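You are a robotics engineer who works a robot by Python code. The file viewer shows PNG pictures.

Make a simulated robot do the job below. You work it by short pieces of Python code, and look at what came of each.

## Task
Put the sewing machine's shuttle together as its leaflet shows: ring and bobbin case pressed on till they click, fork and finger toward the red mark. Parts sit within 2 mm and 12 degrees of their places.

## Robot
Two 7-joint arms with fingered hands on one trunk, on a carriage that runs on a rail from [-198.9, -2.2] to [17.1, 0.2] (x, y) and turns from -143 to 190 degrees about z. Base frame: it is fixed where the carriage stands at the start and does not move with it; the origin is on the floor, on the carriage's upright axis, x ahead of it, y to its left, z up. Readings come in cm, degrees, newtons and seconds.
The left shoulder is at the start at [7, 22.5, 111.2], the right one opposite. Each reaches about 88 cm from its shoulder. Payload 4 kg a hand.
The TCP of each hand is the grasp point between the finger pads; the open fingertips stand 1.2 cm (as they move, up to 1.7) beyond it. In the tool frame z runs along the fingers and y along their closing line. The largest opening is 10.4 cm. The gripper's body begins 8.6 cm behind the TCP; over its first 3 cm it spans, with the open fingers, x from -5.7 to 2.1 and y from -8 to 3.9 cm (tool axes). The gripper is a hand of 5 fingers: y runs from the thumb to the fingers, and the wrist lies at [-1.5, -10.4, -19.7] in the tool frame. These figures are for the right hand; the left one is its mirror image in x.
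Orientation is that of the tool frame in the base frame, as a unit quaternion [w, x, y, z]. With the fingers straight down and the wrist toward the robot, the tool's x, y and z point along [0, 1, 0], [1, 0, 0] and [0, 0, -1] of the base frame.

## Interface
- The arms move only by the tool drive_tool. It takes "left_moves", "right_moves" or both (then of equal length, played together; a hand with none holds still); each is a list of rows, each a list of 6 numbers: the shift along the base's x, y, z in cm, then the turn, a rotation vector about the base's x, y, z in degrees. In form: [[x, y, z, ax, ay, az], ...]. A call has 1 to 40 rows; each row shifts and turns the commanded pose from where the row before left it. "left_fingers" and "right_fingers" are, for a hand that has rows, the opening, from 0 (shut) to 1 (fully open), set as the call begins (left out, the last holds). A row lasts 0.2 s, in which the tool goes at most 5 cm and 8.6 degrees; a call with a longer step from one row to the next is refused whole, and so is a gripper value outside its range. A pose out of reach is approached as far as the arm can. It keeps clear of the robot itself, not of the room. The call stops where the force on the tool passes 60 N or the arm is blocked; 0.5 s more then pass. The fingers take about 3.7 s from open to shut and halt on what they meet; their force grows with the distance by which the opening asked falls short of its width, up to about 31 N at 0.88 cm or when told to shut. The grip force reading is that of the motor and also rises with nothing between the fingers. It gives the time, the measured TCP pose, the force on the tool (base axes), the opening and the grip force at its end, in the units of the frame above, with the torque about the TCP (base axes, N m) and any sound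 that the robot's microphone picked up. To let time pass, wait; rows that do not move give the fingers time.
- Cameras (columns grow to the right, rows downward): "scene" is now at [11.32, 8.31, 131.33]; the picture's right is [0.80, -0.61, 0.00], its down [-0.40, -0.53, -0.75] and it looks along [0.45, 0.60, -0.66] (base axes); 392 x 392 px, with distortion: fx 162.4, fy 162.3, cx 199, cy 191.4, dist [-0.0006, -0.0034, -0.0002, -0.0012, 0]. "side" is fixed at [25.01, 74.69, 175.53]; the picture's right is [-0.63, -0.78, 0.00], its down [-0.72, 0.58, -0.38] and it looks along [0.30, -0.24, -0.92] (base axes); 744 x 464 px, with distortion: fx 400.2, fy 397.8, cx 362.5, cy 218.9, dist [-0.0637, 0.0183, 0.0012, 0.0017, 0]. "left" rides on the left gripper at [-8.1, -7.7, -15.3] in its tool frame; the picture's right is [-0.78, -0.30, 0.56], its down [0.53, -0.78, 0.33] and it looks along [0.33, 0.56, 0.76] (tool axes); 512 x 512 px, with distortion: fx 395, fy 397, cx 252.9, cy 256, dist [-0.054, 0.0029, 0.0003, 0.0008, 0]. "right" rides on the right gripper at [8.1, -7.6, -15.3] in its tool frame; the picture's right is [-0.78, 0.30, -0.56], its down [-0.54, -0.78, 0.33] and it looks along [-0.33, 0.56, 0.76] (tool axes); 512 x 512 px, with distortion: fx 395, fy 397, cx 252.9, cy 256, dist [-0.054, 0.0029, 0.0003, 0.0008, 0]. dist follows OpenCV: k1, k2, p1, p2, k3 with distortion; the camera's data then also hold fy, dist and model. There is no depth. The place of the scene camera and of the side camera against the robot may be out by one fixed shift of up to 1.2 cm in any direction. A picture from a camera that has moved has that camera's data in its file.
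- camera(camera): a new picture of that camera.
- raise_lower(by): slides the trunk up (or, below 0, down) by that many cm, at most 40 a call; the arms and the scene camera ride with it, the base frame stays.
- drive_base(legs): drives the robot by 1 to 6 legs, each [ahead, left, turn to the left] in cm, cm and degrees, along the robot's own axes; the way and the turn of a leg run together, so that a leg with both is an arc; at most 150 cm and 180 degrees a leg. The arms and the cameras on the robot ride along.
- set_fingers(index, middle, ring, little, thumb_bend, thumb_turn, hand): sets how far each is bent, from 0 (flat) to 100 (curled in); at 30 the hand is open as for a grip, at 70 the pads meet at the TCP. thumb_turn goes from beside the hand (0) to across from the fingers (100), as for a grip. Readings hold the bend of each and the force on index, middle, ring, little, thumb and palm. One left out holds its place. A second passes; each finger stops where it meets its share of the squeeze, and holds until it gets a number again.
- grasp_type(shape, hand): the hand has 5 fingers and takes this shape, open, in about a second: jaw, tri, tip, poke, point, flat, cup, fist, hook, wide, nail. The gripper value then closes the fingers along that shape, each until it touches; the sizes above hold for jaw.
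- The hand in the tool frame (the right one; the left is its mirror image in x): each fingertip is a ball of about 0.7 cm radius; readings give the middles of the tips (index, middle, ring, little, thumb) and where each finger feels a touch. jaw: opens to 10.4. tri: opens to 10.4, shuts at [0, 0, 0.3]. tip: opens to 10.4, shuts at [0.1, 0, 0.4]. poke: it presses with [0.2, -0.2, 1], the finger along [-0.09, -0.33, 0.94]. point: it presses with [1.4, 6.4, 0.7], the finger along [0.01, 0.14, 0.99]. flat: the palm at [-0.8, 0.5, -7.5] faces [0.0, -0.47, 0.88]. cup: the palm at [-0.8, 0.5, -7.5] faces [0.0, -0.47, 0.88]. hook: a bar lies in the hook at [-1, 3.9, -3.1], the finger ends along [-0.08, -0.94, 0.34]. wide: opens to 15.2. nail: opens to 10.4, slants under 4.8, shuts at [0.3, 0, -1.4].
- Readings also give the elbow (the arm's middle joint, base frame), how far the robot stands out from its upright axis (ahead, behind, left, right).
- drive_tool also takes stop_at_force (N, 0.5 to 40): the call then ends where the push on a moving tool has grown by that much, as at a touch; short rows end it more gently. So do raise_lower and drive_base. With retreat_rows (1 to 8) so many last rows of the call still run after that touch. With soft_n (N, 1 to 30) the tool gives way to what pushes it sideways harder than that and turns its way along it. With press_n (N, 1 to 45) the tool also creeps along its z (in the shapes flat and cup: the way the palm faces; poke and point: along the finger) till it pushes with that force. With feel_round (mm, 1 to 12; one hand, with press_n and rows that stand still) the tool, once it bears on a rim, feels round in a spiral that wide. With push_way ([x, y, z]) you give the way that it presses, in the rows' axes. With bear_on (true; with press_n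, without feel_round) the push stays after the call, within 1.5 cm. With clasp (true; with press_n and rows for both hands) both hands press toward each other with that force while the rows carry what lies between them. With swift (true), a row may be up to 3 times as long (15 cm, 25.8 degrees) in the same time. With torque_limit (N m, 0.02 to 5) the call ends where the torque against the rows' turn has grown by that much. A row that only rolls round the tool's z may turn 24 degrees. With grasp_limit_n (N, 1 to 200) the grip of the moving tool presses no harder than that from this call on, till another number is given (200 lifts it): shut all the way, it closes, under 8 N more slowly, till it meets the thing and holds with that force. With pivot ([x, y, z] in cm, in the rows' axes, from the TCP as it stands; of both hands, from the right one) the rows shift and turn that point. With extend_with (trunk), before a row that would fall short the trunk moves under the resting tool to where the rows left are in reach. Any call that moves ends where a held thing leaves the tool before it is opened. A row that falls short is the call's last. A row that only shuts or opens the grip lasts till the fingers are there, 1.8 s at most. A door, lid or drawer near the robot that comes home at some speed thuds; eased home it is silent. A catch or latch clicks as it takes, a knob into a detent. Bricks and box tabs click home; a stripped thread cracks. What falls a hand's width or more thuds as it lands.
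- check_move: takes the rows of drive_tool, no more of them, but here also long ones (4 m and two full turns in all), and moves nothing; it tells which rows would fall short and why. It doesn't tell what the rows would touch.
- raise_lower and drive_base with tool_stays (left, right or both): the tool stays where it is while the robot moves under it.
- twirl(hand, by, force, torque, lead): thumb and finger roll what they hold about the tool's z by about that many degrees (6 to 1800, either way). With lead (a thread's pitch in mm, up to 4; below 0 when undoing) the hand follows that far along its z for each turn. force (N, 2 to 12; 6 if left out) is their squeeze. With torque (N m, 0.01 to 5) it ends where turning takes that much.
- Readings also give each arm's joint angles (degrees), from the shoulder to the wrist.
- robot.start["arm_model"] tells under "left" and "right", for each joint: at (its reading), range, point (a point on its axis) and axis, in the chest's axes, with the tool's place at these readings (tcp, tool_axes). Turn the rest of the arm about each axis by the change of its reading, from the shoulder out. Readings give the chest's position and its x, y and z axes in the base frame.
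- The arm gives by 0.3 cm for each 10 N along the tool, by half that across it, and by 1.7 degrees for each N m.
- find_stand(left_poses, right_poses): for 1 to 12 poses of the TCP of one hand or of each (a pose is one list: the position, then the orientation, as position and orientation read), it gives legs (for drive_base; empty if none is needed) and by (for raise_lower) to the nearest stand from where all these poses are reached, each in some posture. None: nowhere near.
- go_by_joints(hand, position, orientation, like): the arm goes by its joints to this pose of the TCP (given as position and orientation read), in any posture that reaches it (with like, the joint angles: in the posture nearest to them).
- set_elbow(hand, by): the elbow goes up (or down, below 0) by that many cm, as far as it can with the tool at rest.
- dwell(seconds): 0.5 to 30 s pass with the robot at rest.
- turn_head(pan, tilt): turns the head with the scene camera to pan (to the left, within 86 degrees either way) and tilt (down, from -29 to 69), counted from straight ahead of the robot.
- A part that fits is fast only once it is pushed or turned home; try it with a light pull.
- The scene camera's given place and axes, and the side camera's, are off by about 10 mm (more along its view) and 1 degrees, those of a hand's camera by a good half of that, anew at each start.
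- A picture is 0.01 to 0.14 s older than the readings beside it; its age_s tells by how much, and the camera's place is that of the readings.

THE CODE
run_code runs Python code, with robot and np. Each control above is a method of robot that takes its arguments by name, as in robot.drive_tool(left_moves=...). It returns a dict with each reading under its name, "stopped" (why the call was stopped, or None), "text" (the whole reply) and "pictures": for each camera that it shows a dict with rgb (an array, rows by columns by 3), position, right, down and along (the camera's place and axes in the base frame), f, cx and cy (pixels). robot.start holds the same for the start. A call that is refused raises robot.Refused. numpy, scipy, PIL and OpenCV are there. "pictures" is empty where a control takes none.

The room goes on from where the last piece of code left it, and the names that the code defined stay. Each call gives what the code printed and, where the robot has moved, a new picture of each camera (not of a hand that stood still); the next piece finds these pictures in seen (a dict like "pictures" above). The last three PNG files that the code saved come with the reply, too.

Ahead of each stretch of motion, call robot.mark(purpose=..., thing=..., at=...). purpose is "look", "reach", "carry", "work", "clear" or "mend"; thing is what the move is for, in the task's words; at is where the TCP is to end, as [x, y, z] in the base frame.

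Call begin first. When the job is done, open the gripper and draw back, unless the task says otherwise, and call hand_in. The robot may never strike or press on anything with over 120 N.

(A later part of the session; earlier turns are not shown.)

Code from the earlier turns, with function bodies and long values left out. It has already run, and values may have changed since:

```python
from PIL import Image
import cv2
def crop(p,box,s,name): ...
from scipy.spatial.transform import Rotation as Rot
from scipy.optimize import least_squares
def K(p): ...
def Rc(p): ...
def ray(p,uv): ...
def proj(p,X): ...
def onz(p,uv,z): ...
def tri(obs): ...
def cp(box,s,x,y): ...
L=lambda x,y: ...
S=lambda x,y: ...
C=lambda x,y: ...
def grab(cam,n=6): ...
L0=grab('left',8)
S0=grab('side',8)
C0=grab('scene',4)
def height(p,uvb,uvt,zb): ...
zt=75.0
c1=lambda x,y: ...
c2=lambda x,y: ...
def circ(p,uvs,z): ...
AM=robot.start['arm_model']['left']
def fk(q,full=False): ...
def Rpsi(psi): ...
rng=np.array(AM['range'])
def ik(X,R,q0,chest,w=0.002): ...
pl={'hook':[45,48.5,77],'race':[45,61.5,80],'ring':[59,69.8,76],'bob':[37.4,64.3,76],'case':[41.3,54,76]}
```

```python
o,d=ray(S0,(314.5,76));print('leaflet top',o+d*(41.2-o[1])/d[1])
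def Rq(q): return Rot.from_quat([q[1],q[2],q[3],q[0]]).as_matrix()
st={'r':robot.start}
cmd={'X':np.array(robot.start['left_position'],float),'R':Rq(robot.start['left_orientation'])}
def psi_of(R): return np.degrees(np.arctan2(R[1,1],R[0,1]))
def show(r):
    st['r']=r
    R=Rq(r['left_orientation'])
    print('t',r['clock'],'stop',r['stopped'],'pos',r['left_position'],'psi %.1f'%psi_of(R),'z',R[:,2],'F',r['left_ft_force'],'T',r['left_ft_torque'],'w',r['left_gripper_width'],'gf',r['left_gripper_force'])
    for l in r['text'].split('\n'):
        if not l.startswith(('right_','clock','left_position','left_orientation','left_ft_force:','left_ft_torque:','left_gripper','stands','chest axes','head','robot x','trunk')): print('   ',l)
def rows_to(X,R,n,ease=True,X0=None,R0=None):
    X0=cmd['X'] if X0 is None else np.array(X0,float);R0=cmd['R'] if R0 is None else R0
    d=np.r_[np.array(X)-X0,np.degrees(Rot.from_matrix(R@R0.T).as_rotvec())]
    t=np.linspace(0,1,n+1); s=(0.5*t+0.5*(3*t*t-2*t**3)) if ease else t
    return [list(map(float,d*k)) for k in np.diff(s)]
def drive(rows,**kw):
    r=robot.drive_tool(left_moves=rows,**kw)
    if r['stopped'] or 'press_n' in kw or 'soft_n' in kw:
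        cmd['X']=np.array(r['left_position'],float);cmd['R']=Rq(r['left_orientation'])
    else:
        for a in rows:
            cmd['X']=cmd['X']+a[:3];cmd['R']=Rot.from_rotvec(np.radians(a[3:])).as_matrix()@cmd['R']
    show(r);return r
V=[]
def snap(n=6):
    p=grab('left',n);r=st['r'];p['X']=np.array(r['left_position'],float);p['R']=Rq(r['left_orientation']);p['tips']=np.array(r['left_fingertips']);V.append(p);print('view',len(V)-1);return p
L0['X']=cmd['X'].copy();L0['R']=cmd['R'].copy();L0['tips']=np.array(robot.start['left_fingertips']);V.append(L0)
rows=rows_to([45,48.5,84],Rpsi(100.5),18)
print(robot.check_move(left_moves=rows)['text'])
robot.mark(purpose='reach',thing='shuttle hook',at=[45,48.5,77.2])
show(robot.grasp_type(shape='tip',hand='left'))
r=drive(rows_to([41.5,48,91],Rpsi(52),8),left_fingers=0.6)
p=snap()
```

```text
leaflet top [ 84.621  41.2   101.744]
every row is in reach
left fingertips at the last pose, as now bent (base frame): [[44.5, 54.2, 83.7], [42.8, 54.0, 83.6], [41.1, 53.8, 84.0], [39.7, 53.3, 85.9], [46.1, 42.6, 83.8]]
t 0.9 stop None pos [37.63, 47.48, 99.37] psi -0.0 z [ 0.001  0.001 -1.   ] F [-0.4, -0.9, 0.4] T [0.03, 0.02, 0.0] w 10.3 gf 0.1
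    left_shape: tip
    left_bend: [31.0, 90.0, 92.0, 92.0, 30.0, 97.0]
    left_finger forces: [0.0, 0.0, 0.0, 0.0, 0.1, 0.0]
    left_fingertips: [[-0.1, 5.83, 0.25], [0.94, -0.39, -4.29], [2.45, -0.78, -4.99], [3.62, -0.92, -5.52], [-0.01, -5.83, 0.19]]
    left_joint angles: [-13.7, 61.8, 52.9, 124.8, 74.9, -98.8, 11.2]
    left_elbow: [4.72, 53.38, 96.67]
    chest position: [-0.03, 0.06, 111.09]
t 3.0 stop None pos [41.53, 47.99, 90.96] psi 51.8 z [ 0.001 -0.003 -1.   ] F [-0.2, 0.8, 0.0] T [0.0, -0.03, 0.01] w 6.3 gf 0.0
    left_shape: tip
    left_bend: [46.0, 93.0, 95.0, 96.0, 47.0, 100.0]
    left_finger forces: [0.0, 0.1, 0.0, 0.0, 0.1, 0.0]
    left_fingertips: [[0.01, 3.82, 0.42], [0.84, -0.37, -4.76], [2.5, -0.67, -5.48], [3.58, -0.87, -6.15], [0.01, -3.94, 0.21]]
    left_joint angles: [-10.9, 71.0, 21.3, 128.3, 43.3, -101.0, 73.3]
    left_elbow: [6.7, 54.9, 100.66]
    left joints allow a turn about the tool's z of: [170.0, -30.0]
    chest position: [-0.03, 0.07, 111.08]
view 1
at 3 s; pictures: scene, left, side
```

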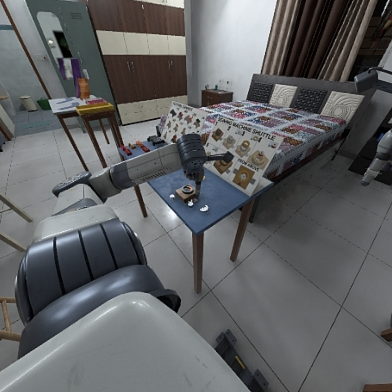

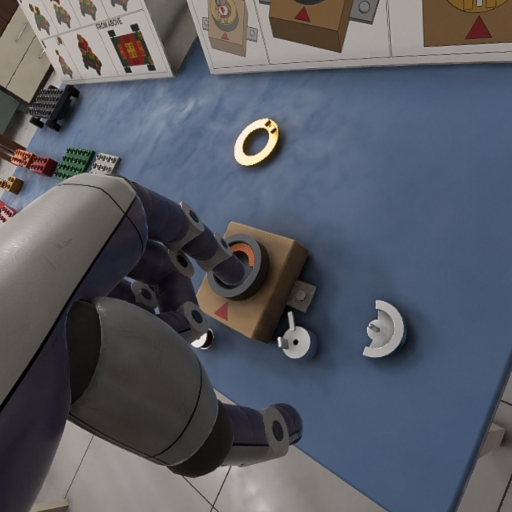

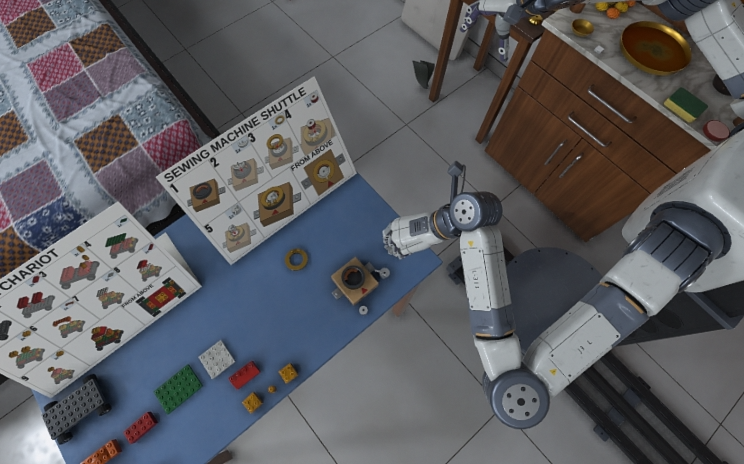

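```python
r=drive(rows_to([45,48.5,82],Rpsi(100.5),8),left_fingers=0.25)
p=snap()
```

```text
t 5.2 stop None pos [45.12, 48.4, 82.16] psi 100.4 z [ 0.006  0.001 -1.   ] F [0.3, 0.1, -0.6] T [0.02, -0.02, -0.03] w 2.36 gf 0.1
    left_shape: tip
    left_bend: [59.0, 93.0, 95.0, 96.0, 61.0, 100.0]
    left_finger forces: [0.1, 0.1, 0.0, 0.0, 0.0, 0.0]
    left_fingertips: [[-0.01, 1.97, 0.44], [0.84, -0.37, -4.76], [2.5, -0.67, -5.48], [3.71, -0.8, -6.12], [0.04, -2.09, 0.31]]
    left_joint angles: [42.5, 68.2, -48.4, 107.2, 44.5, -115.1, 126.2]
    left_elbow: [17.38, 53.55, 102.07]
    left joints allow a turn about the tool's z of: [100.0, -50.0]
    chest position: [-0.03, 0.06, 111.13]
view 2
at 5 s; pictures: scene, left, side
```

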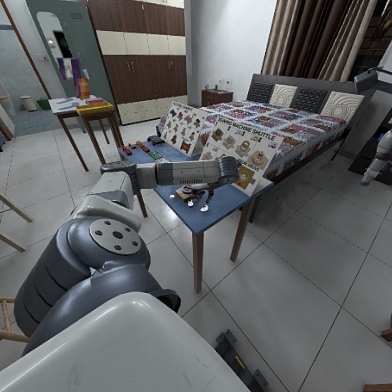

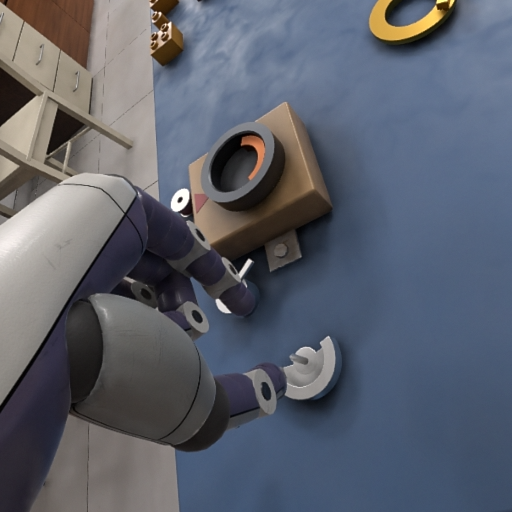

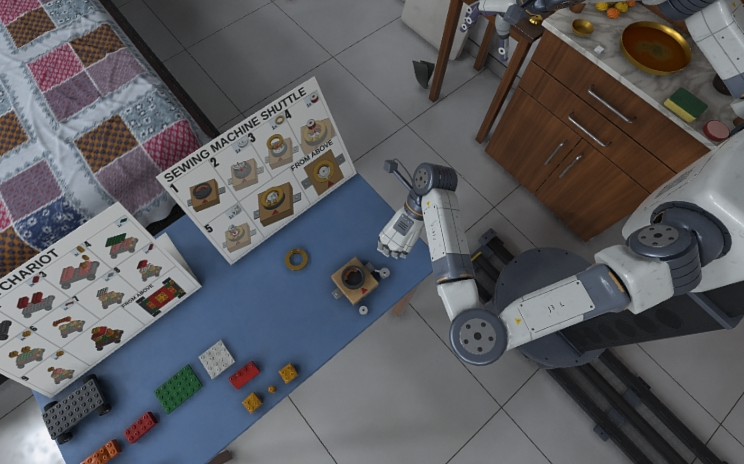

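```python
crop(V[1],(185,210,415,370),6,'a.png')
crop(V[2],(160,90,345,280),6,'b.png')
crop(V[2],(200,250,350,410),7,'c.png')
for p in V:
    print(p['R'].T@(p['position']-p['X']), (p['R'].T@Rc(p)).T.ravel())
```

```text
[ -8.088  -7.588 -15.282] [-0.777 -0.299  0.554  0.536 -0.776  0.332  0.331  0.555  0.763]
[ -8.221  -7.757 -15.29 ] [-0.776 -0.295  0.557  0.535 -0.776  0.334  0.334  0.557  0.76 ]
[ -8.212  -7.697 -15.197] [-0.774 -0.295  0.56   0.536 -0.776  0.333  0.336  0.558  0.759]
at 5 s; pictures: a.png, b.png, c.png
```

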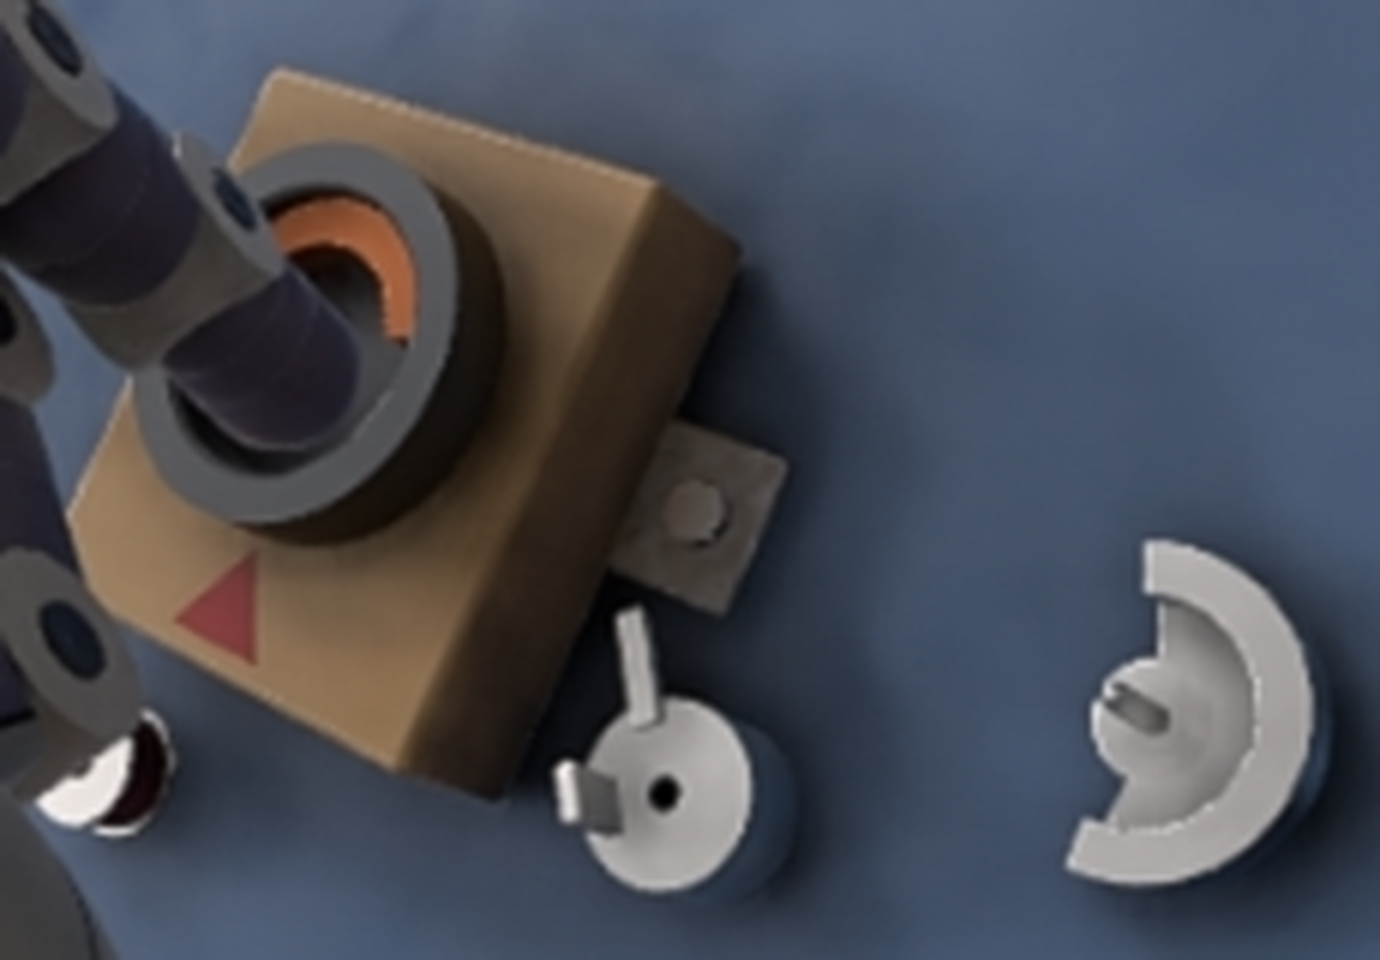

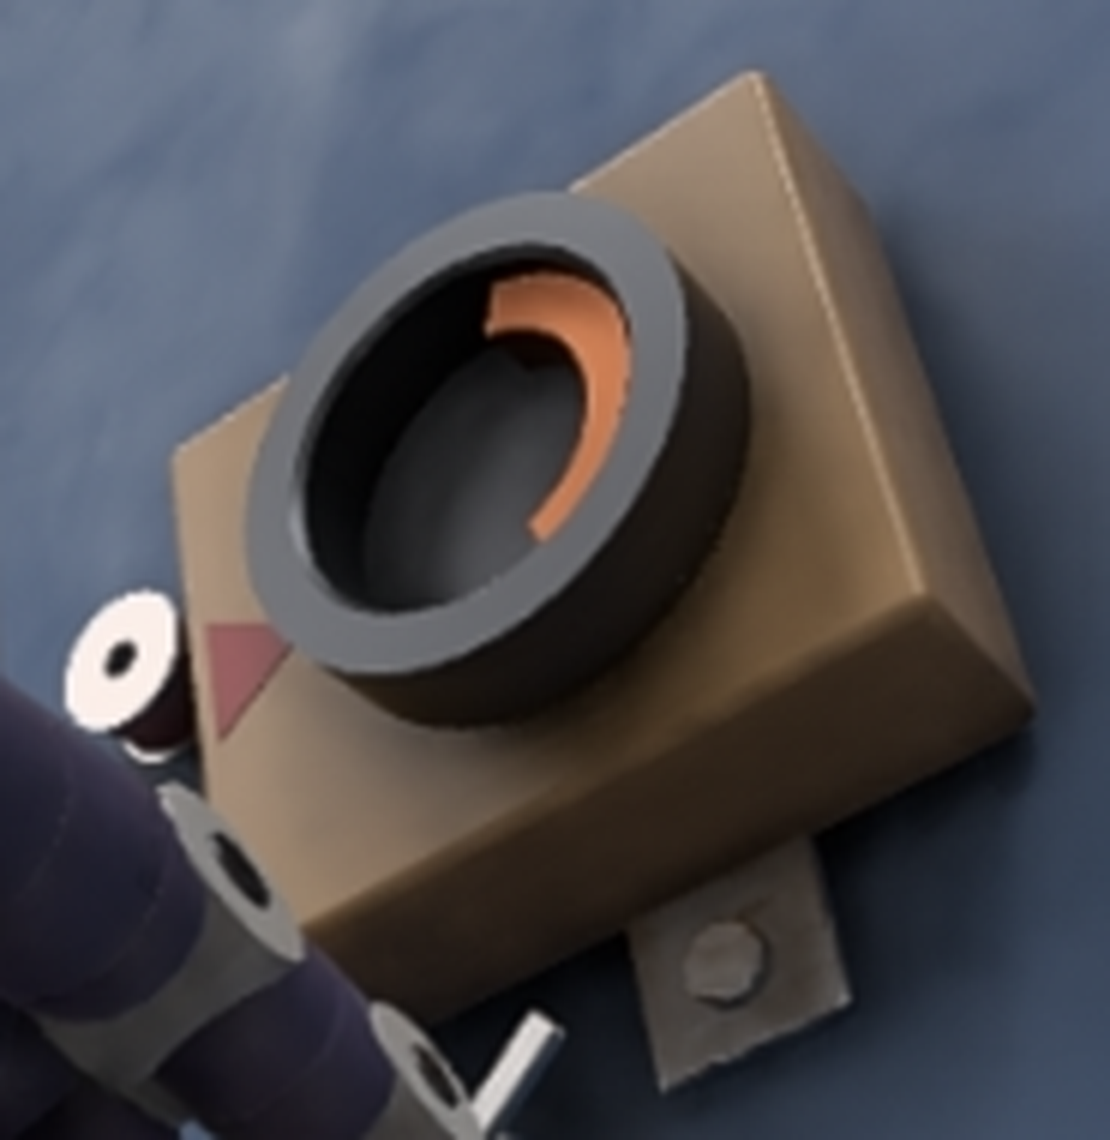

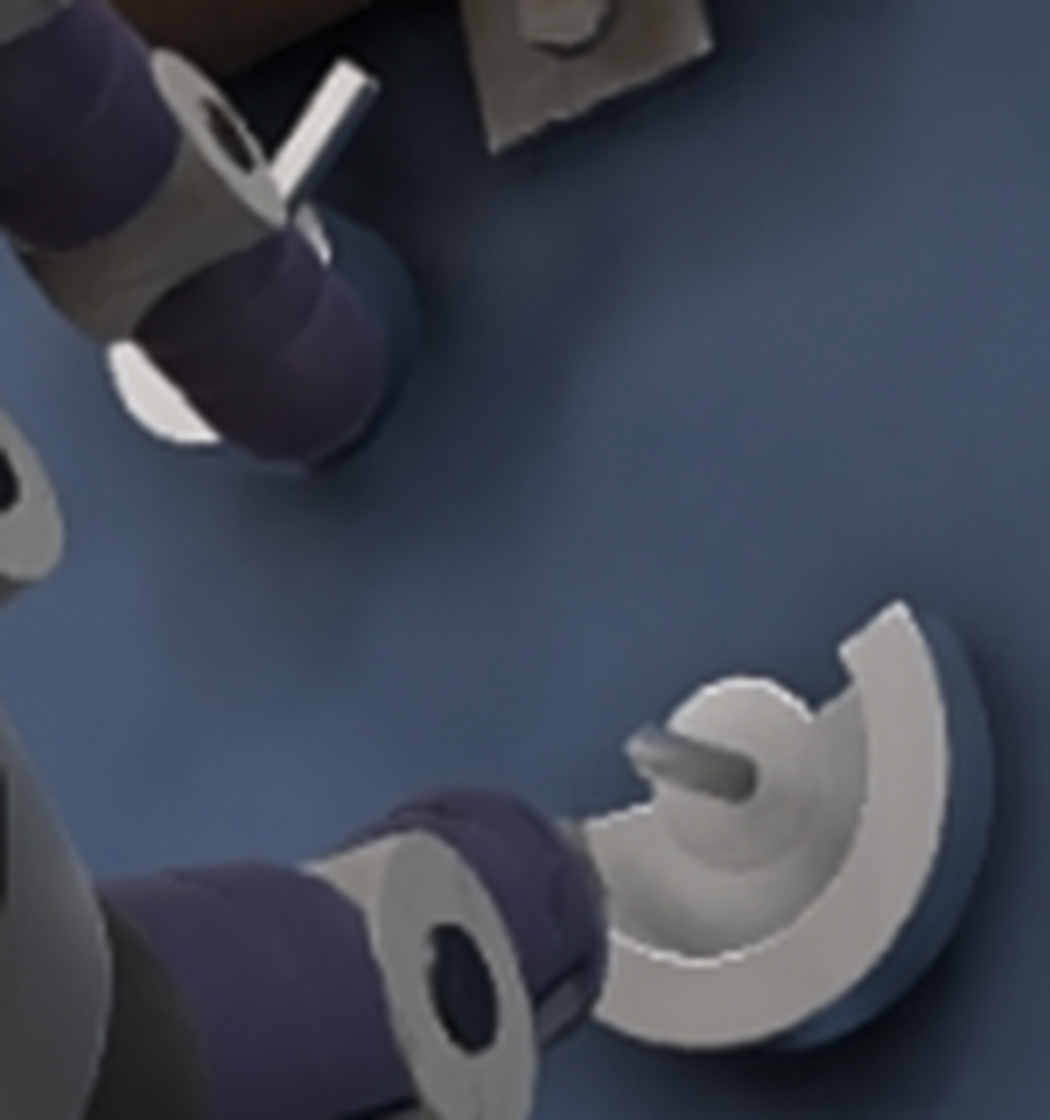

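```python
a1=lambda x,y:(1,cp((185,210),6,x,y)); b2=lambda x,y:(2,cp((160,90),6,x,y)); d2=lambda x,y:(2,cp((200,250),7,x,y))
e0=lambda x,y:(0,c1(x,y)); f0=lambda x,y:(0,c2(x,y))
PT={'tri_tip':[e0(680,857),a1(257,548)],
'tri_r':[e0(759,931),a1(256,668),b2(220,742)],
'tri_l':[e0(663,985),a1(173,622),b2(206,624)],
'tabA':[f0(175,558),a1(790,461),b2(852,1000)],
'tabB':[f0(257,757),a1(724,616),b2(664,1092)],
'screw':[f0(124,692),a1(694,510),b2(722,961)],
'blkFR':[e0(735,311),a1(657,182),b2(925,594)],
'blkFL':[e0(360,553),a1(276,66),b2(757,68)],
'hookA':[f0(546,236),a1(1144,540),d2(901,600)],
'hookAi':[f0(594,276),a1(1145,592),d2(839,652)],
'hookB':[f0(786,555),a1(1064,867)],
'casehole':[f0(376,922),a1(664,793)],
'finger':[f0(167,808),a1(628,609),d2(352,68)],
'posttop':[f0(655,343),a1(1113,695),d2(642,746)],
'drvA':[e0(640,583),a1(387,338),b2(527,524)],
'drvB':[e0(498,674),b2(485,336)],
}
CI={'race_o':([45,61.5,79.2,3.0],[e0(*a) for a in [(585,453),(680,498),(727,620),(690,770),(560,858),(412,690)]]+[a1(*a) for a in [(335,141),(420,180),(458,285),(410,430),(265,525),(160,478)]]+[b2(*a) for a in [(550,191),(650,228),(687,320),(630,495),(500,632),(375,676),(247,530),(400,252)]]),
'hook_o':([45,48.5,76,2.2],[f0(*a) for a in [(620,177),(715,155),(820,187),(885,265),(903,355),(880,455)]]+[a1(*a) for a in [(1250,578),(1313,705),(1260,835),(1140,886)]]+[d2(*a) for a in [(947,760),(895,935),(715,1050)]])}
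def corr(p,c):
    q=dict(p);R=Rc(p);q['position']=np.array(p['position'])+R@c[:3];R2=R@Rot.from_rotvec(np.radians(c[3:6])).as_matrix()
    q['right'],q['down'],q['along']=R2.T;return q
def circ_res(p,uv,c):
    X=onz(p,uv,c[2]);d=X[:2]-c[:2];a=np.arctan2(d[1],d[0])
    U=proj(p,[[c[0]+c[3]*np.cos(b),c[1]+c[3]*np.sin(b),c[2]] for b in (a,a+.01)])
    t=U[1]-U[0];t/=np.linalg.norm(t);e=np.array(uv)-U[0];return t[0]*e[1]-t[1]*e[0]
def bundle(extra=None):
    kp=list(PT);kc=list(CI)
    x0=np.r_[np.zeros(6),np.concatenate([tri([(V[i],u) for i,u in PT[k]])[0] for k in kp]),np.concatenate([CI[k][0] for k in kc])]
    def f(x):
        W=[corr(p,x[:6]) for p in V];r=[x[:3]/0.6*.4,x[3:6]/0.6*.4]
        for j,k in enumerate(kp):
            for i,u in PT[k]: r.append(proj(W[i],x[6+3*j:9+3*j])[0]-u)
        o=6+3*len(kp)
        for j,k in enumerate(kc):
            r.append([circ_res(W[i],u,x[o+4*j:o+4*j+4]) for i,u in CI[k][1]])
        if extra: r.append(extra(W))
        return np.concatenate(r)
    s=least_squares(f,x0,loss='soft_l1',f_scale=.6)
    sd=np.sqrt(np.diag(np.linalg.inv(s.jac.T@s.jac)))*.4
    print('rms',np.sqrt(np.mean(s.fun**2)),'cal',s.x[:6],sd[:6]);out={}
    for j,k in enumerate(kp): out[k]=s.x[6+3*j:9+3*j];print(k,out[k],sd[6+3*j:9+3*j])
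    o=6+3*len(kp)
    for j,k in enumerate(kc): out[k]=s.x[o+4*j:o+4*j+4];print(k,out[k],sd[o+4*j:o+4*j+4])
    return s.x[:6],out
cal,G=bundle()
def overlay(p,box,s,name,curves=(),balls=(),gamma=1.):
    w=corr(p,cal)
    a=(255*(p['avg']/255)**gamma).clip(0,255).astype(np.uint8)
    im=np.array(Image.fromarray(a).crop(box).resize((int((box[2]-box[0])*s),int((box[3]-box[1])*s)),Image.LANCZOS))
    T=lambda U:((U+.5-np.array(box[:2]))*s)
    for c in curves:
        for u in T(proj(w,c)): cv2.circle(im,(int(u[0]),int(u[1])),1,(0,255,0),-1)
    for b,rad in balls:
        d=b-w['position'];d/=np.linalg.norm(d);e1=np.cross(d,[0,0,1]);e1/=np.linalg.norm(e1);e2=np.cross(d,e1)
        for u in T(proj(w,[b]+[b+rad*(np.cos(t)*e1+np.sin(t)*e2) for t in np.linspace(0,6.28,40)])): cv2.circle(im,(int(u[0]),int(u[1])),1,(255,255,0),-1)
    Image.fromarray(im).save(name)
def cc(x,y,z,r,a0=0,a1=360,n=72): 
    t=np.radians(np.linspace(a0,a1,n));return np.c_[x+r*np.cos(t),y+r*np.sin(t),np.full(n,z)]
def tipsW(p): return [(p['X']+p['R']@p['tips'][i],.75) for i in (0,4)]
overlay(V[2],(200,250,350,420),6,'a.png',[cc(*G['hook_o'])],tipsW(V[2]),.7)
overlay(V[1],(180,220,330,460),5,'b.png',[cc(*G['race_o'])],tipsW(V[1]),.7)
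```

```text
rms 0.2070553888198164 cal [-0.447 -0.169  0.342  0.502  0.019 -0.598] [0.394 0.265 0.513 0.246 0.322 0.359]
tri_tip [41.825 60.26  79.888] [0.061 0.097 0.681]
tri_r [40.344 59.326 79.907] [0.057 0.048 0.67 ]
tri_l [40.295 61.096 79.923] [0.068 0.052 0.67 ]
tabA [46.224 54.278 77.397] [0.035 0.062 0.671]
tabB [43.886 54.21  77.349] [0.034 0.048 0.671]
screw [45.038 55.156 77.74 ] [0.034 0.057 0.671]
blkFR [48.856 56.574 79.908] [0.04  0.087 0.671]
blkFL [48.657 64.351 79.888] [0.09  0.111 0.671]
hookA [46.929 48.884 78.038] [0.062 0.06  0.671]
hookAi [46.331 48.649 77.985] [0.063 0.055 0.671]
hookB [42.89  48.156 77.968] [0.067 0.055 0.683]
casehole [41.438 53.22  78.542] [0.037 0.068 0.681]
finger [43.371 54.767 78.786] [0.034 0.046 0.671]
posttop [44.985 48.148 78.897] [0.067 0.046 0.671]
drvA [45.318 58.948 80.905] [0.049 0.068 0.67 ]
drvB [45.197 61.751 80.886] [0.073 0.079 0.67 ]
race_o [44.844 60.335 81.295  2.873] [0.056 0.06  0.669 0.016]
hook_o [44.967 48.129 78.094  2.104] [0.064 0.051 0.67  0.026]
at 5 s; pictures: a.png, b.png
```

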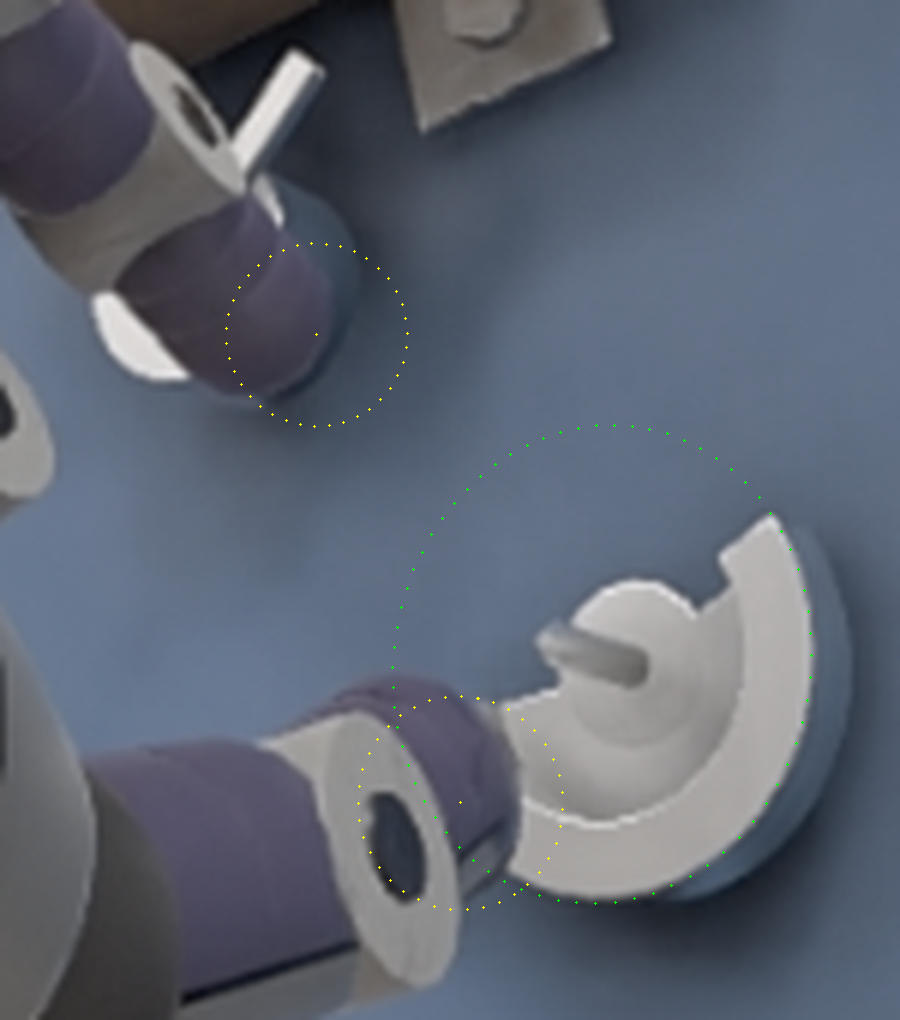

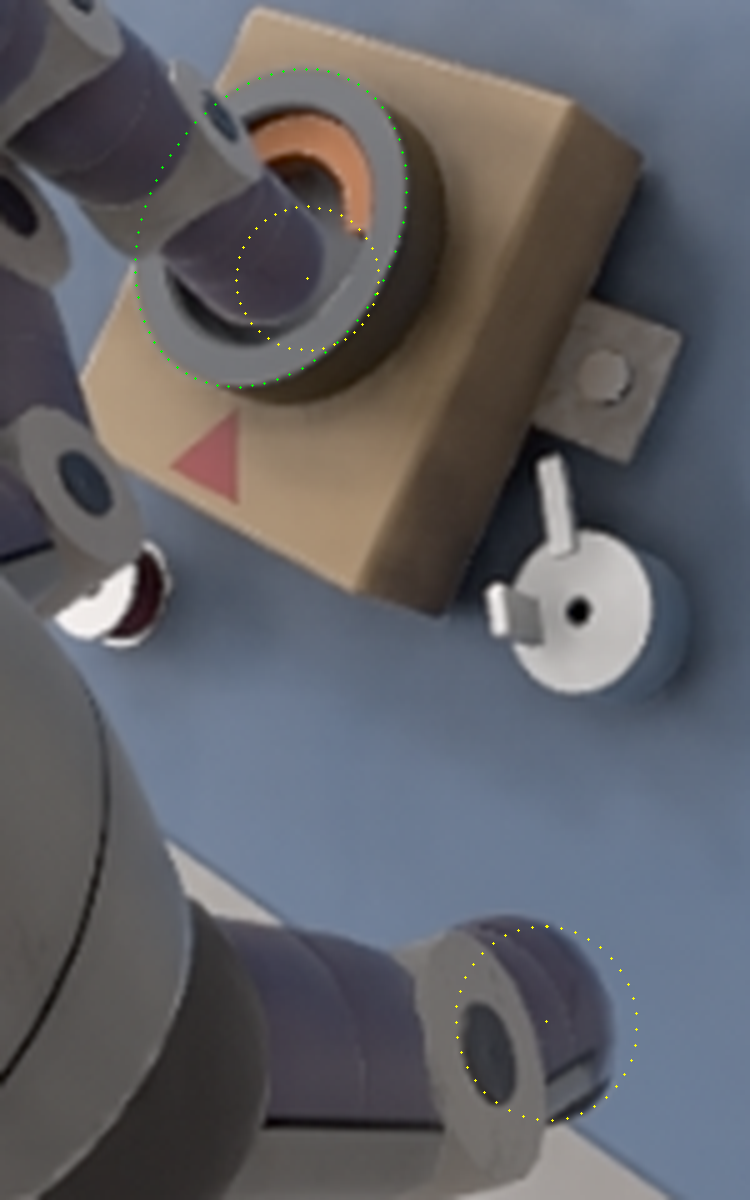

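```python
g2=lambda x,y:cp((200,250),6,x,y); g1=lambda x,y:cp((180,220),5,x,y)
TIP=[(2,0,[g2(*a) for a in [(332,310),(318,350),(290,382),(250,398),(215,388),(190,368)]]),
(2,4,[g2(*a) for a in [(400,676),(460,695),(505,745),(521,800),(505,865)]]),
(1,0,[g1(*a) for a in [(324,250),(315,290),(290,316),(255,324),(220,315)]]),
(1,4,[g1(*a) for a in [(520,914),(575,938),(612,1010),(605,1085)]])]
def tipres(W):
    r=[]
    for i,k,us in TIP:
        b=V[i]['X']+V[i]['R']@V[i]['tips'][k]
        for u in us:
            o,d=ray(W[i],u);r.append((np.linalg.norm(np.cross(b-o,d))-.72)*3)
    return np.array(r)
cal,G=bundle(tipres)
print(tipres([corr(p,cal) for p in V])/3)
overlay(V[2],(200,250,350,420),6,'a.png',[cc(*G['hook_o'])],tipsW(V[2]),.7)
overlay(V[0],(160,190,260,290),8,'b.png',[],[(V[0]['X']+V[0]['R']@t,.72) for t in V[0]['tips']],.6)
overlay(V[0],(240,420,340,512),8,'c.png',[],[(V[0]['X']+V[0]['R']@t,.72) for t in V[0]['tips']],.6)
```

```text
rms 0.22543942221677643 cal [-0.105  0.229  1.032  0.703  0.345 -0.237] [0.077 0.085 0.122 0.157 0.19  0.246]
tri_tip [41.873 60.24  79.018] [0.051 0.095 0.167]
tri_r [40.387 59.323 79.029] [0.05  0.048 0.121]
tri_l [40.353 61.092 79.041] [0.055 0.051 0.123]
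tabA [46.212 54.232 76.533] [0.033 0.046 0.121]
tabB [43.878 54.184 76.482] [0.032 0.039 0.12 ]
screw [45.036 55.118 76.873] [0.033 0.045 0.12 ]
blkFR [48.858 56.499 79.051] [0.039 0.061 0.116]
blkFL [48.727 64.259 79.016] [0.069 0.087 0.127]
hookA [46.869 48.84  77.187] [0.041 0.039 0.114]
hookAi [46.27  48.611 77.134] [0.041 0.036 0.113]
hookB [42.829 48.143 77.126] [0.045 0.051 0.17 ]
casehole [41.424 53.213 77.69 ] [0.034 0.067 0.165]
finger [43.369 54.744 77.922] [0.033 0.039 0.117]
posttop [44.923 48.122 78.049] [0.044 0.032 0.111]
drvA [45.348 58.898 80.04 ] [0.044 0.054 0.115]
drvB [45.252 61.696 80.016] [0.06  0.066 0.121]
race_o [44.887 60.286 80.428  2.865] [0.047 0.046 0.112 0.015]
hook_o [44.903 48.102 77.248  2.101] [0.041 0.04  0.108 0.026]
[-0.162 -0.141 -0.058  0.036  0.05   0.053  0.018 -0.014  0.006  0.068  0.134 -0.084 -0.036  0.016  0.04   0.067  0.048  0.086  0.122  0.202]
at 5 s; pictures: a.png, b.png, c.png
```

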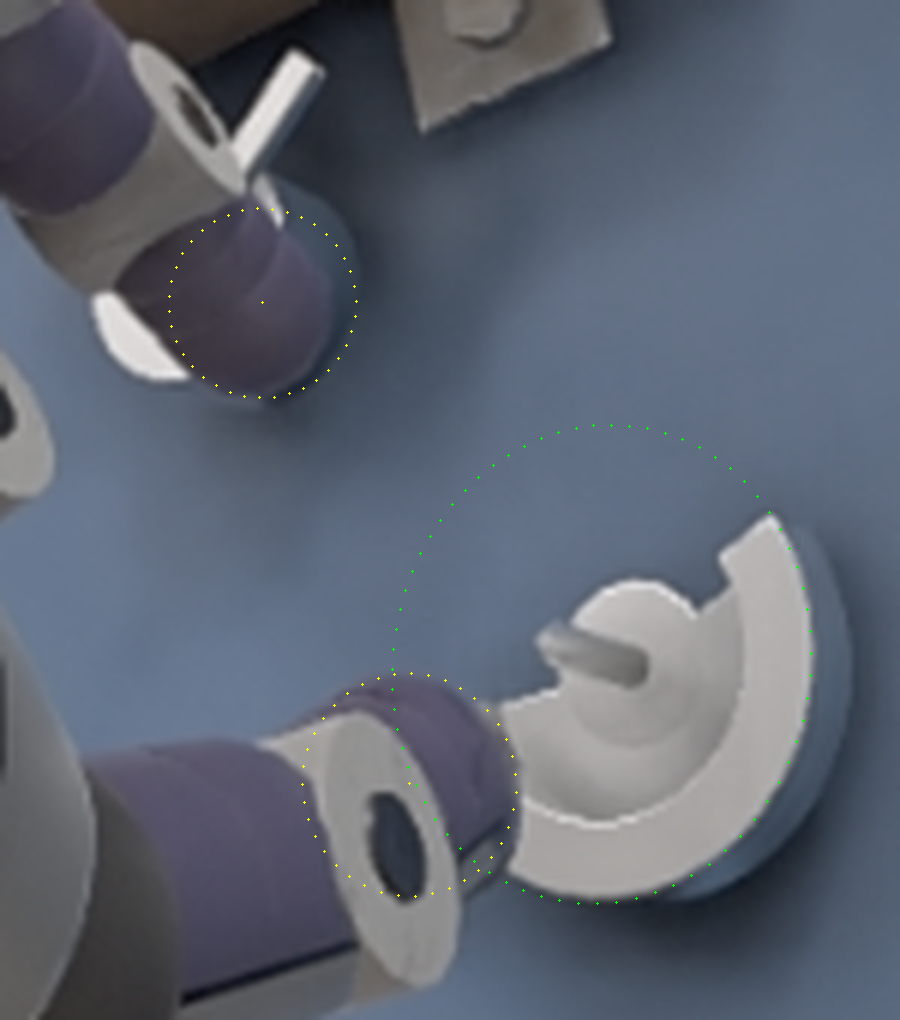

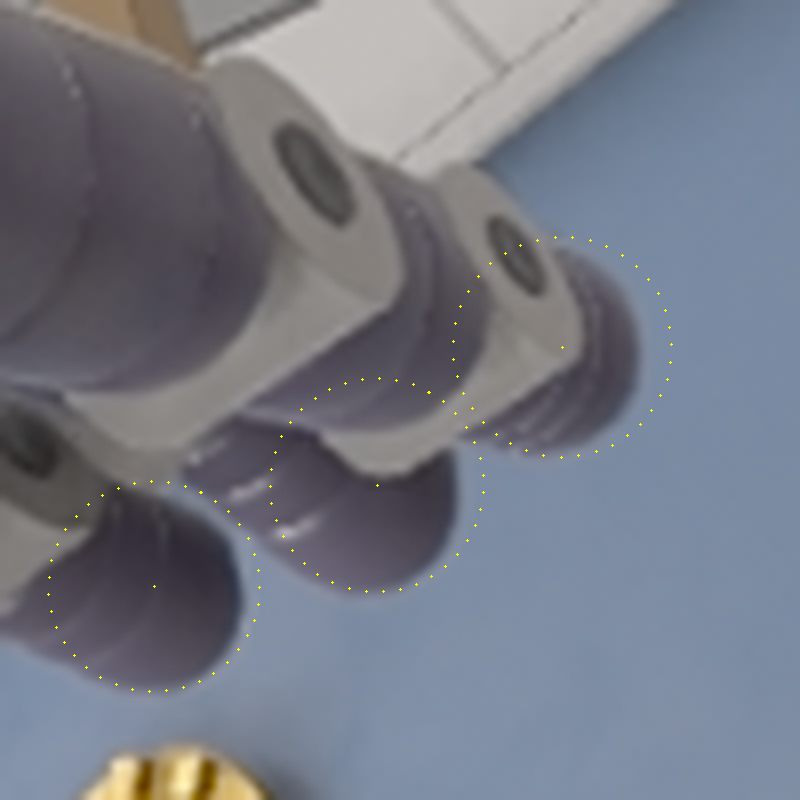

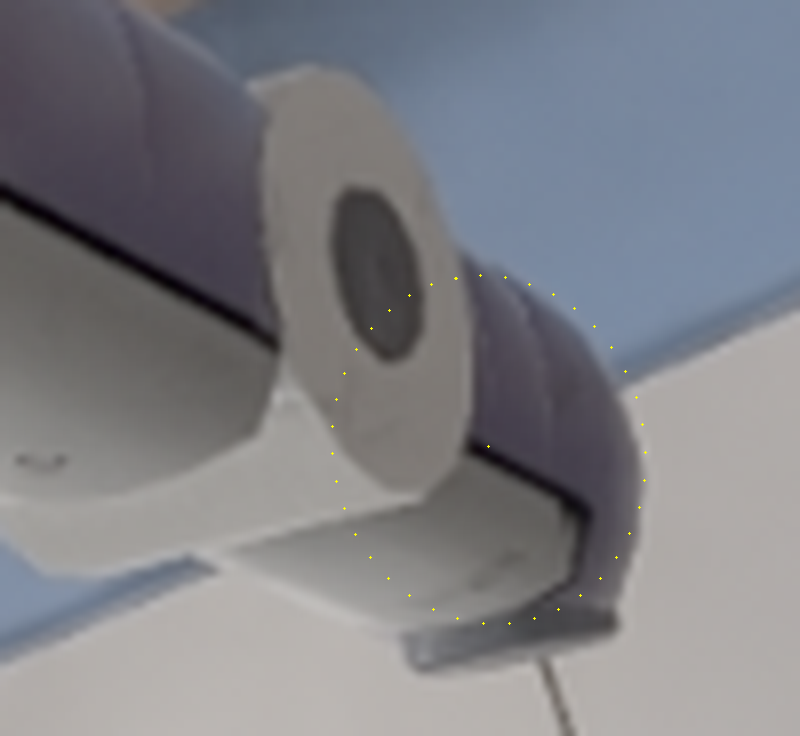

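```python
robot.mark(purpose='reach',thing='shuttle hook',at=[44.9,48.1,78.2])
r=drive(rows_to([44.88,48.15,79.6],Rpsi(100.0),5),left_fingers=0.10,stop_at_force=5)
p=snap()
h=G['hook_o']
overlay(p,(200,270,340,400),8,'a.png',[cc(*h),cc(h[0],h[1],h[2],1.45),cc(h[0],h[1],78.05,.19,n=12),cc(h[0],h[1],76.4,.19,n=12)],tipsW(p),.7)
print(p['R'].T@(p['position']-p['X']))
```

```text
t 6.8 stop None pos [44.79, 48.06, 79.57] psi 99.8 z [ 0.002  0.    -1.   ] F [0.6, 0.3, -0.6] T [0.02, -0.04, -0.04] w 0.97 gf 0.0
    left_shape: tip
    left_bend: [65.0, 93.0, 95.0, 96.0, 66.0, 100.0]
    left_finger forces: [0.0, 0.1, 0.0, 0.0, 0.0, 0.0]
    left_fingertips: [[-0.13, 1.17, 0.43], [0.84, -0.37, -4.76], [2.5, -0.67, -5.48], [3.62, -0.81, -6.25], [0.05, -1.35, 0.25]]
    left_joint angles: [39.8, 67.4, -49.3, 106.6, 42.8, -112.4, 127.4]
    left_elbow: [17.17, 53.46, 100.9]
    left joints allow a turn about the tool's z of: [100.0, -50.0]
    chest position: [-0.05, 0.06, 111.13]
view 3
[ -8.152  -7.771 -15.322]
at 7 s; pictures: scene, left, side, a.png
```

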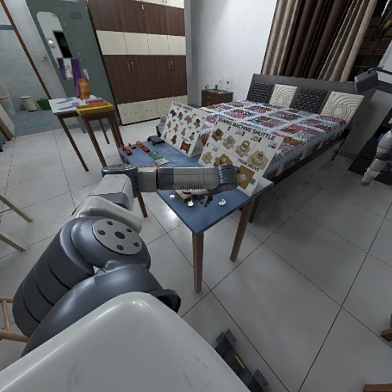

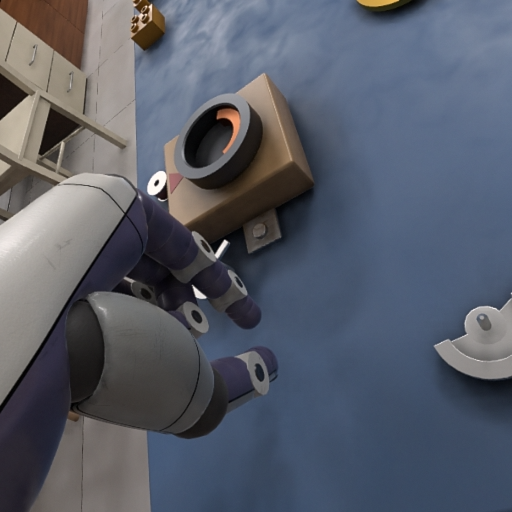

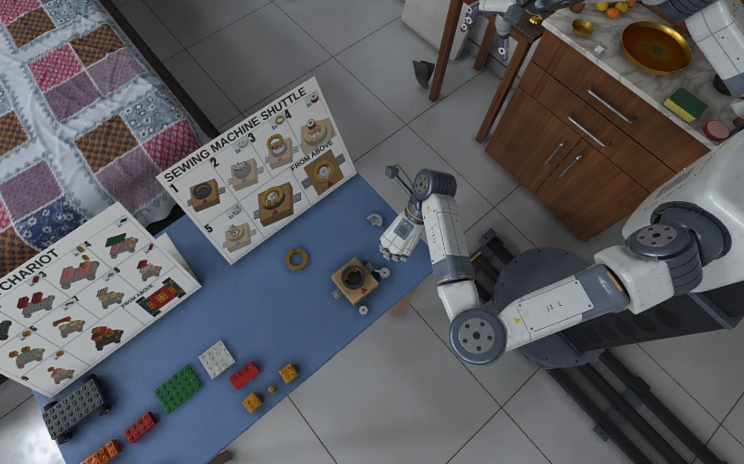

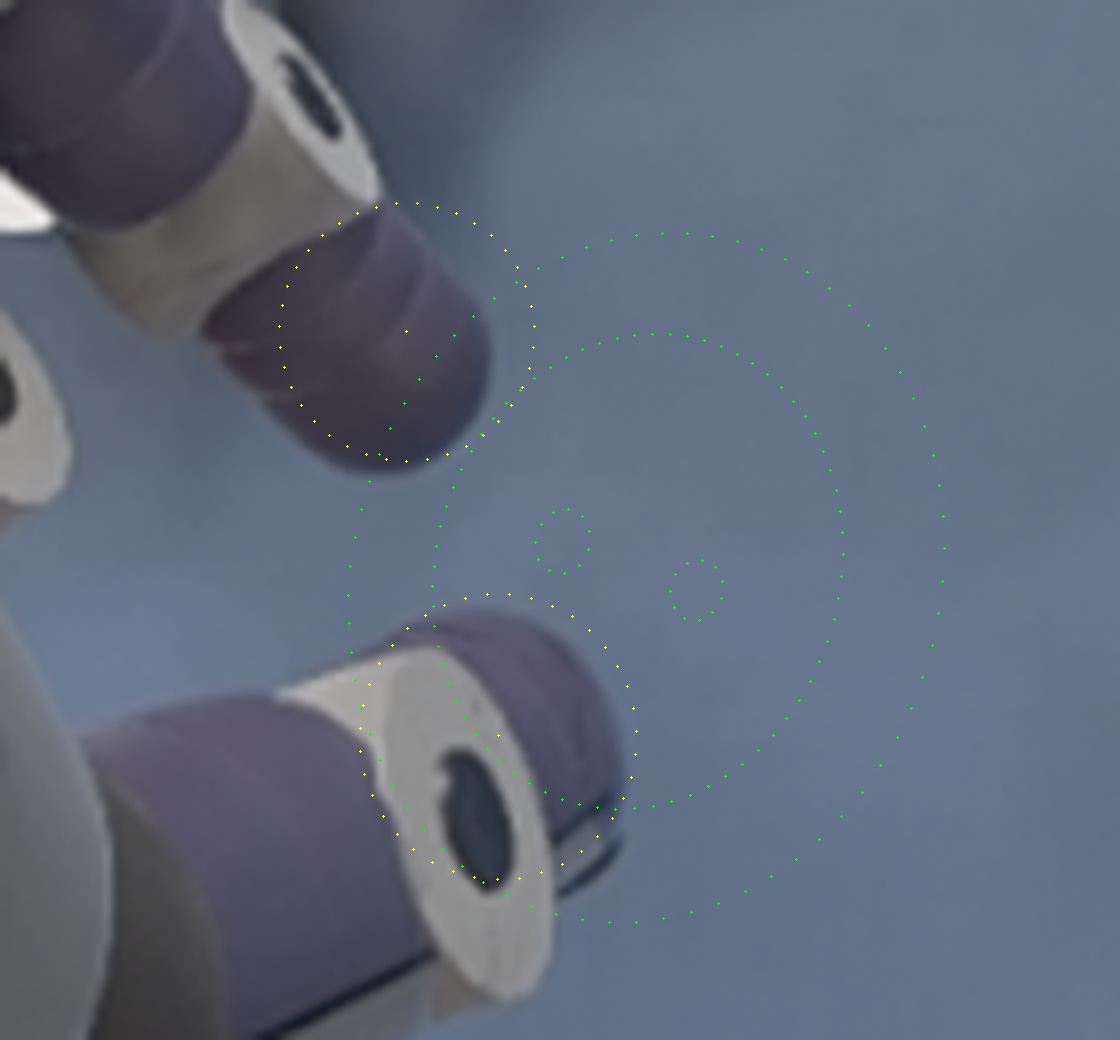

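```python
print(r['text'])
S1=grab('side',4)
crop(S1,(270,190,430,340),7,'a.png')
overlay(V[3],(412,275,512,395),9,'b.png')
d=np.abs(S1['avg']/S1['avg'].mean()-S0['avg']/S0['avg'].mean()).mean(2)*300
crop(d.clip(0,255).astype(np.uint8),(30,60,470,464),2.5,'c.png')
```

```text
clock: 6.8
left_position: [44.79, 48.06, 79.57]
left_orientation: [0.001, -0.085, 0.996, 0.0]
left_ft_force: [0.6, 0.3, -0.6]
left_ft_torque: [0.02, -0.04, -0.04]
left_gripper_width: 0.97
left_gripper_force: 0.0
left_shape: tip
left_bend: [65.0, 93.0, 95.0, 96.0, 66.0, 100.0]
left_finger forces: [0.0, 0.1, 0.0, 0.0, 0.0, 0.0]
left_fingertips: [[-0.13, 1.17, 0.43], [0.84, -0.37, -4.76], [2.5, -0.67, -5.48], [3.62, -0.81, -6.25], [0.05, -1.35, 0.25]]
left_joint angles: [39.8, 67.4, -49.3, 106.6, 42.8, -112.4, 127.4]
left_elbow: [17.17, 53.46, 100.9]
right_position: [61.92, 8.78, 109.85]
right_orientation: [0.0, 0.707, 0.708, 0.0]
right_ft_force: [0.3, -0.2, 0.0]
right_ft_torque: [-0.03, 0.01, 0.02]
right_gripper_width: 10.37
right_gripper_force: 0.0
right_shape: jaw
right_bend: [30.0, 30.0, 30.0, 30.0, 30.0, 97.0]
right_finger forces: [0.1, 0.0, 0.0, 0.1, 0.0, 0.0]
right_fingertips: [[0.62, 5.77, 0.3], [-1.14, 5.96, 0.42], [-2.87, 5.96, 0.01], [-4.32, 5.75, -1.86], [-0.04, -5.92, 0.22]]
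right_joint angles: [110.7, 1.8, -87.3, 69.5, -106.0, 86.3, -112.2]
right_elbow: [38.9, -21.7, 123.55]
left joints allow a turn about the tool's z of: [100.0, -50.0]
trunk travel left (down, up): [-60.7, 33.3]
robot x, y, heading: [-0.12, -0.16, 0.0]
stands out: [69.4, 221.1, 60.9, 28.4]
chest position: [-0.05, 0.06, 111.13]
chest axes: [[1.0, 0.0, 0.0002], [0.0, 1.0, 0.0], [-0.0002, 0.0, 1.0]]
head pan, tilt: [52.8, 41.3]
at 7 s; pictures: a.png, b.png, c.png
```

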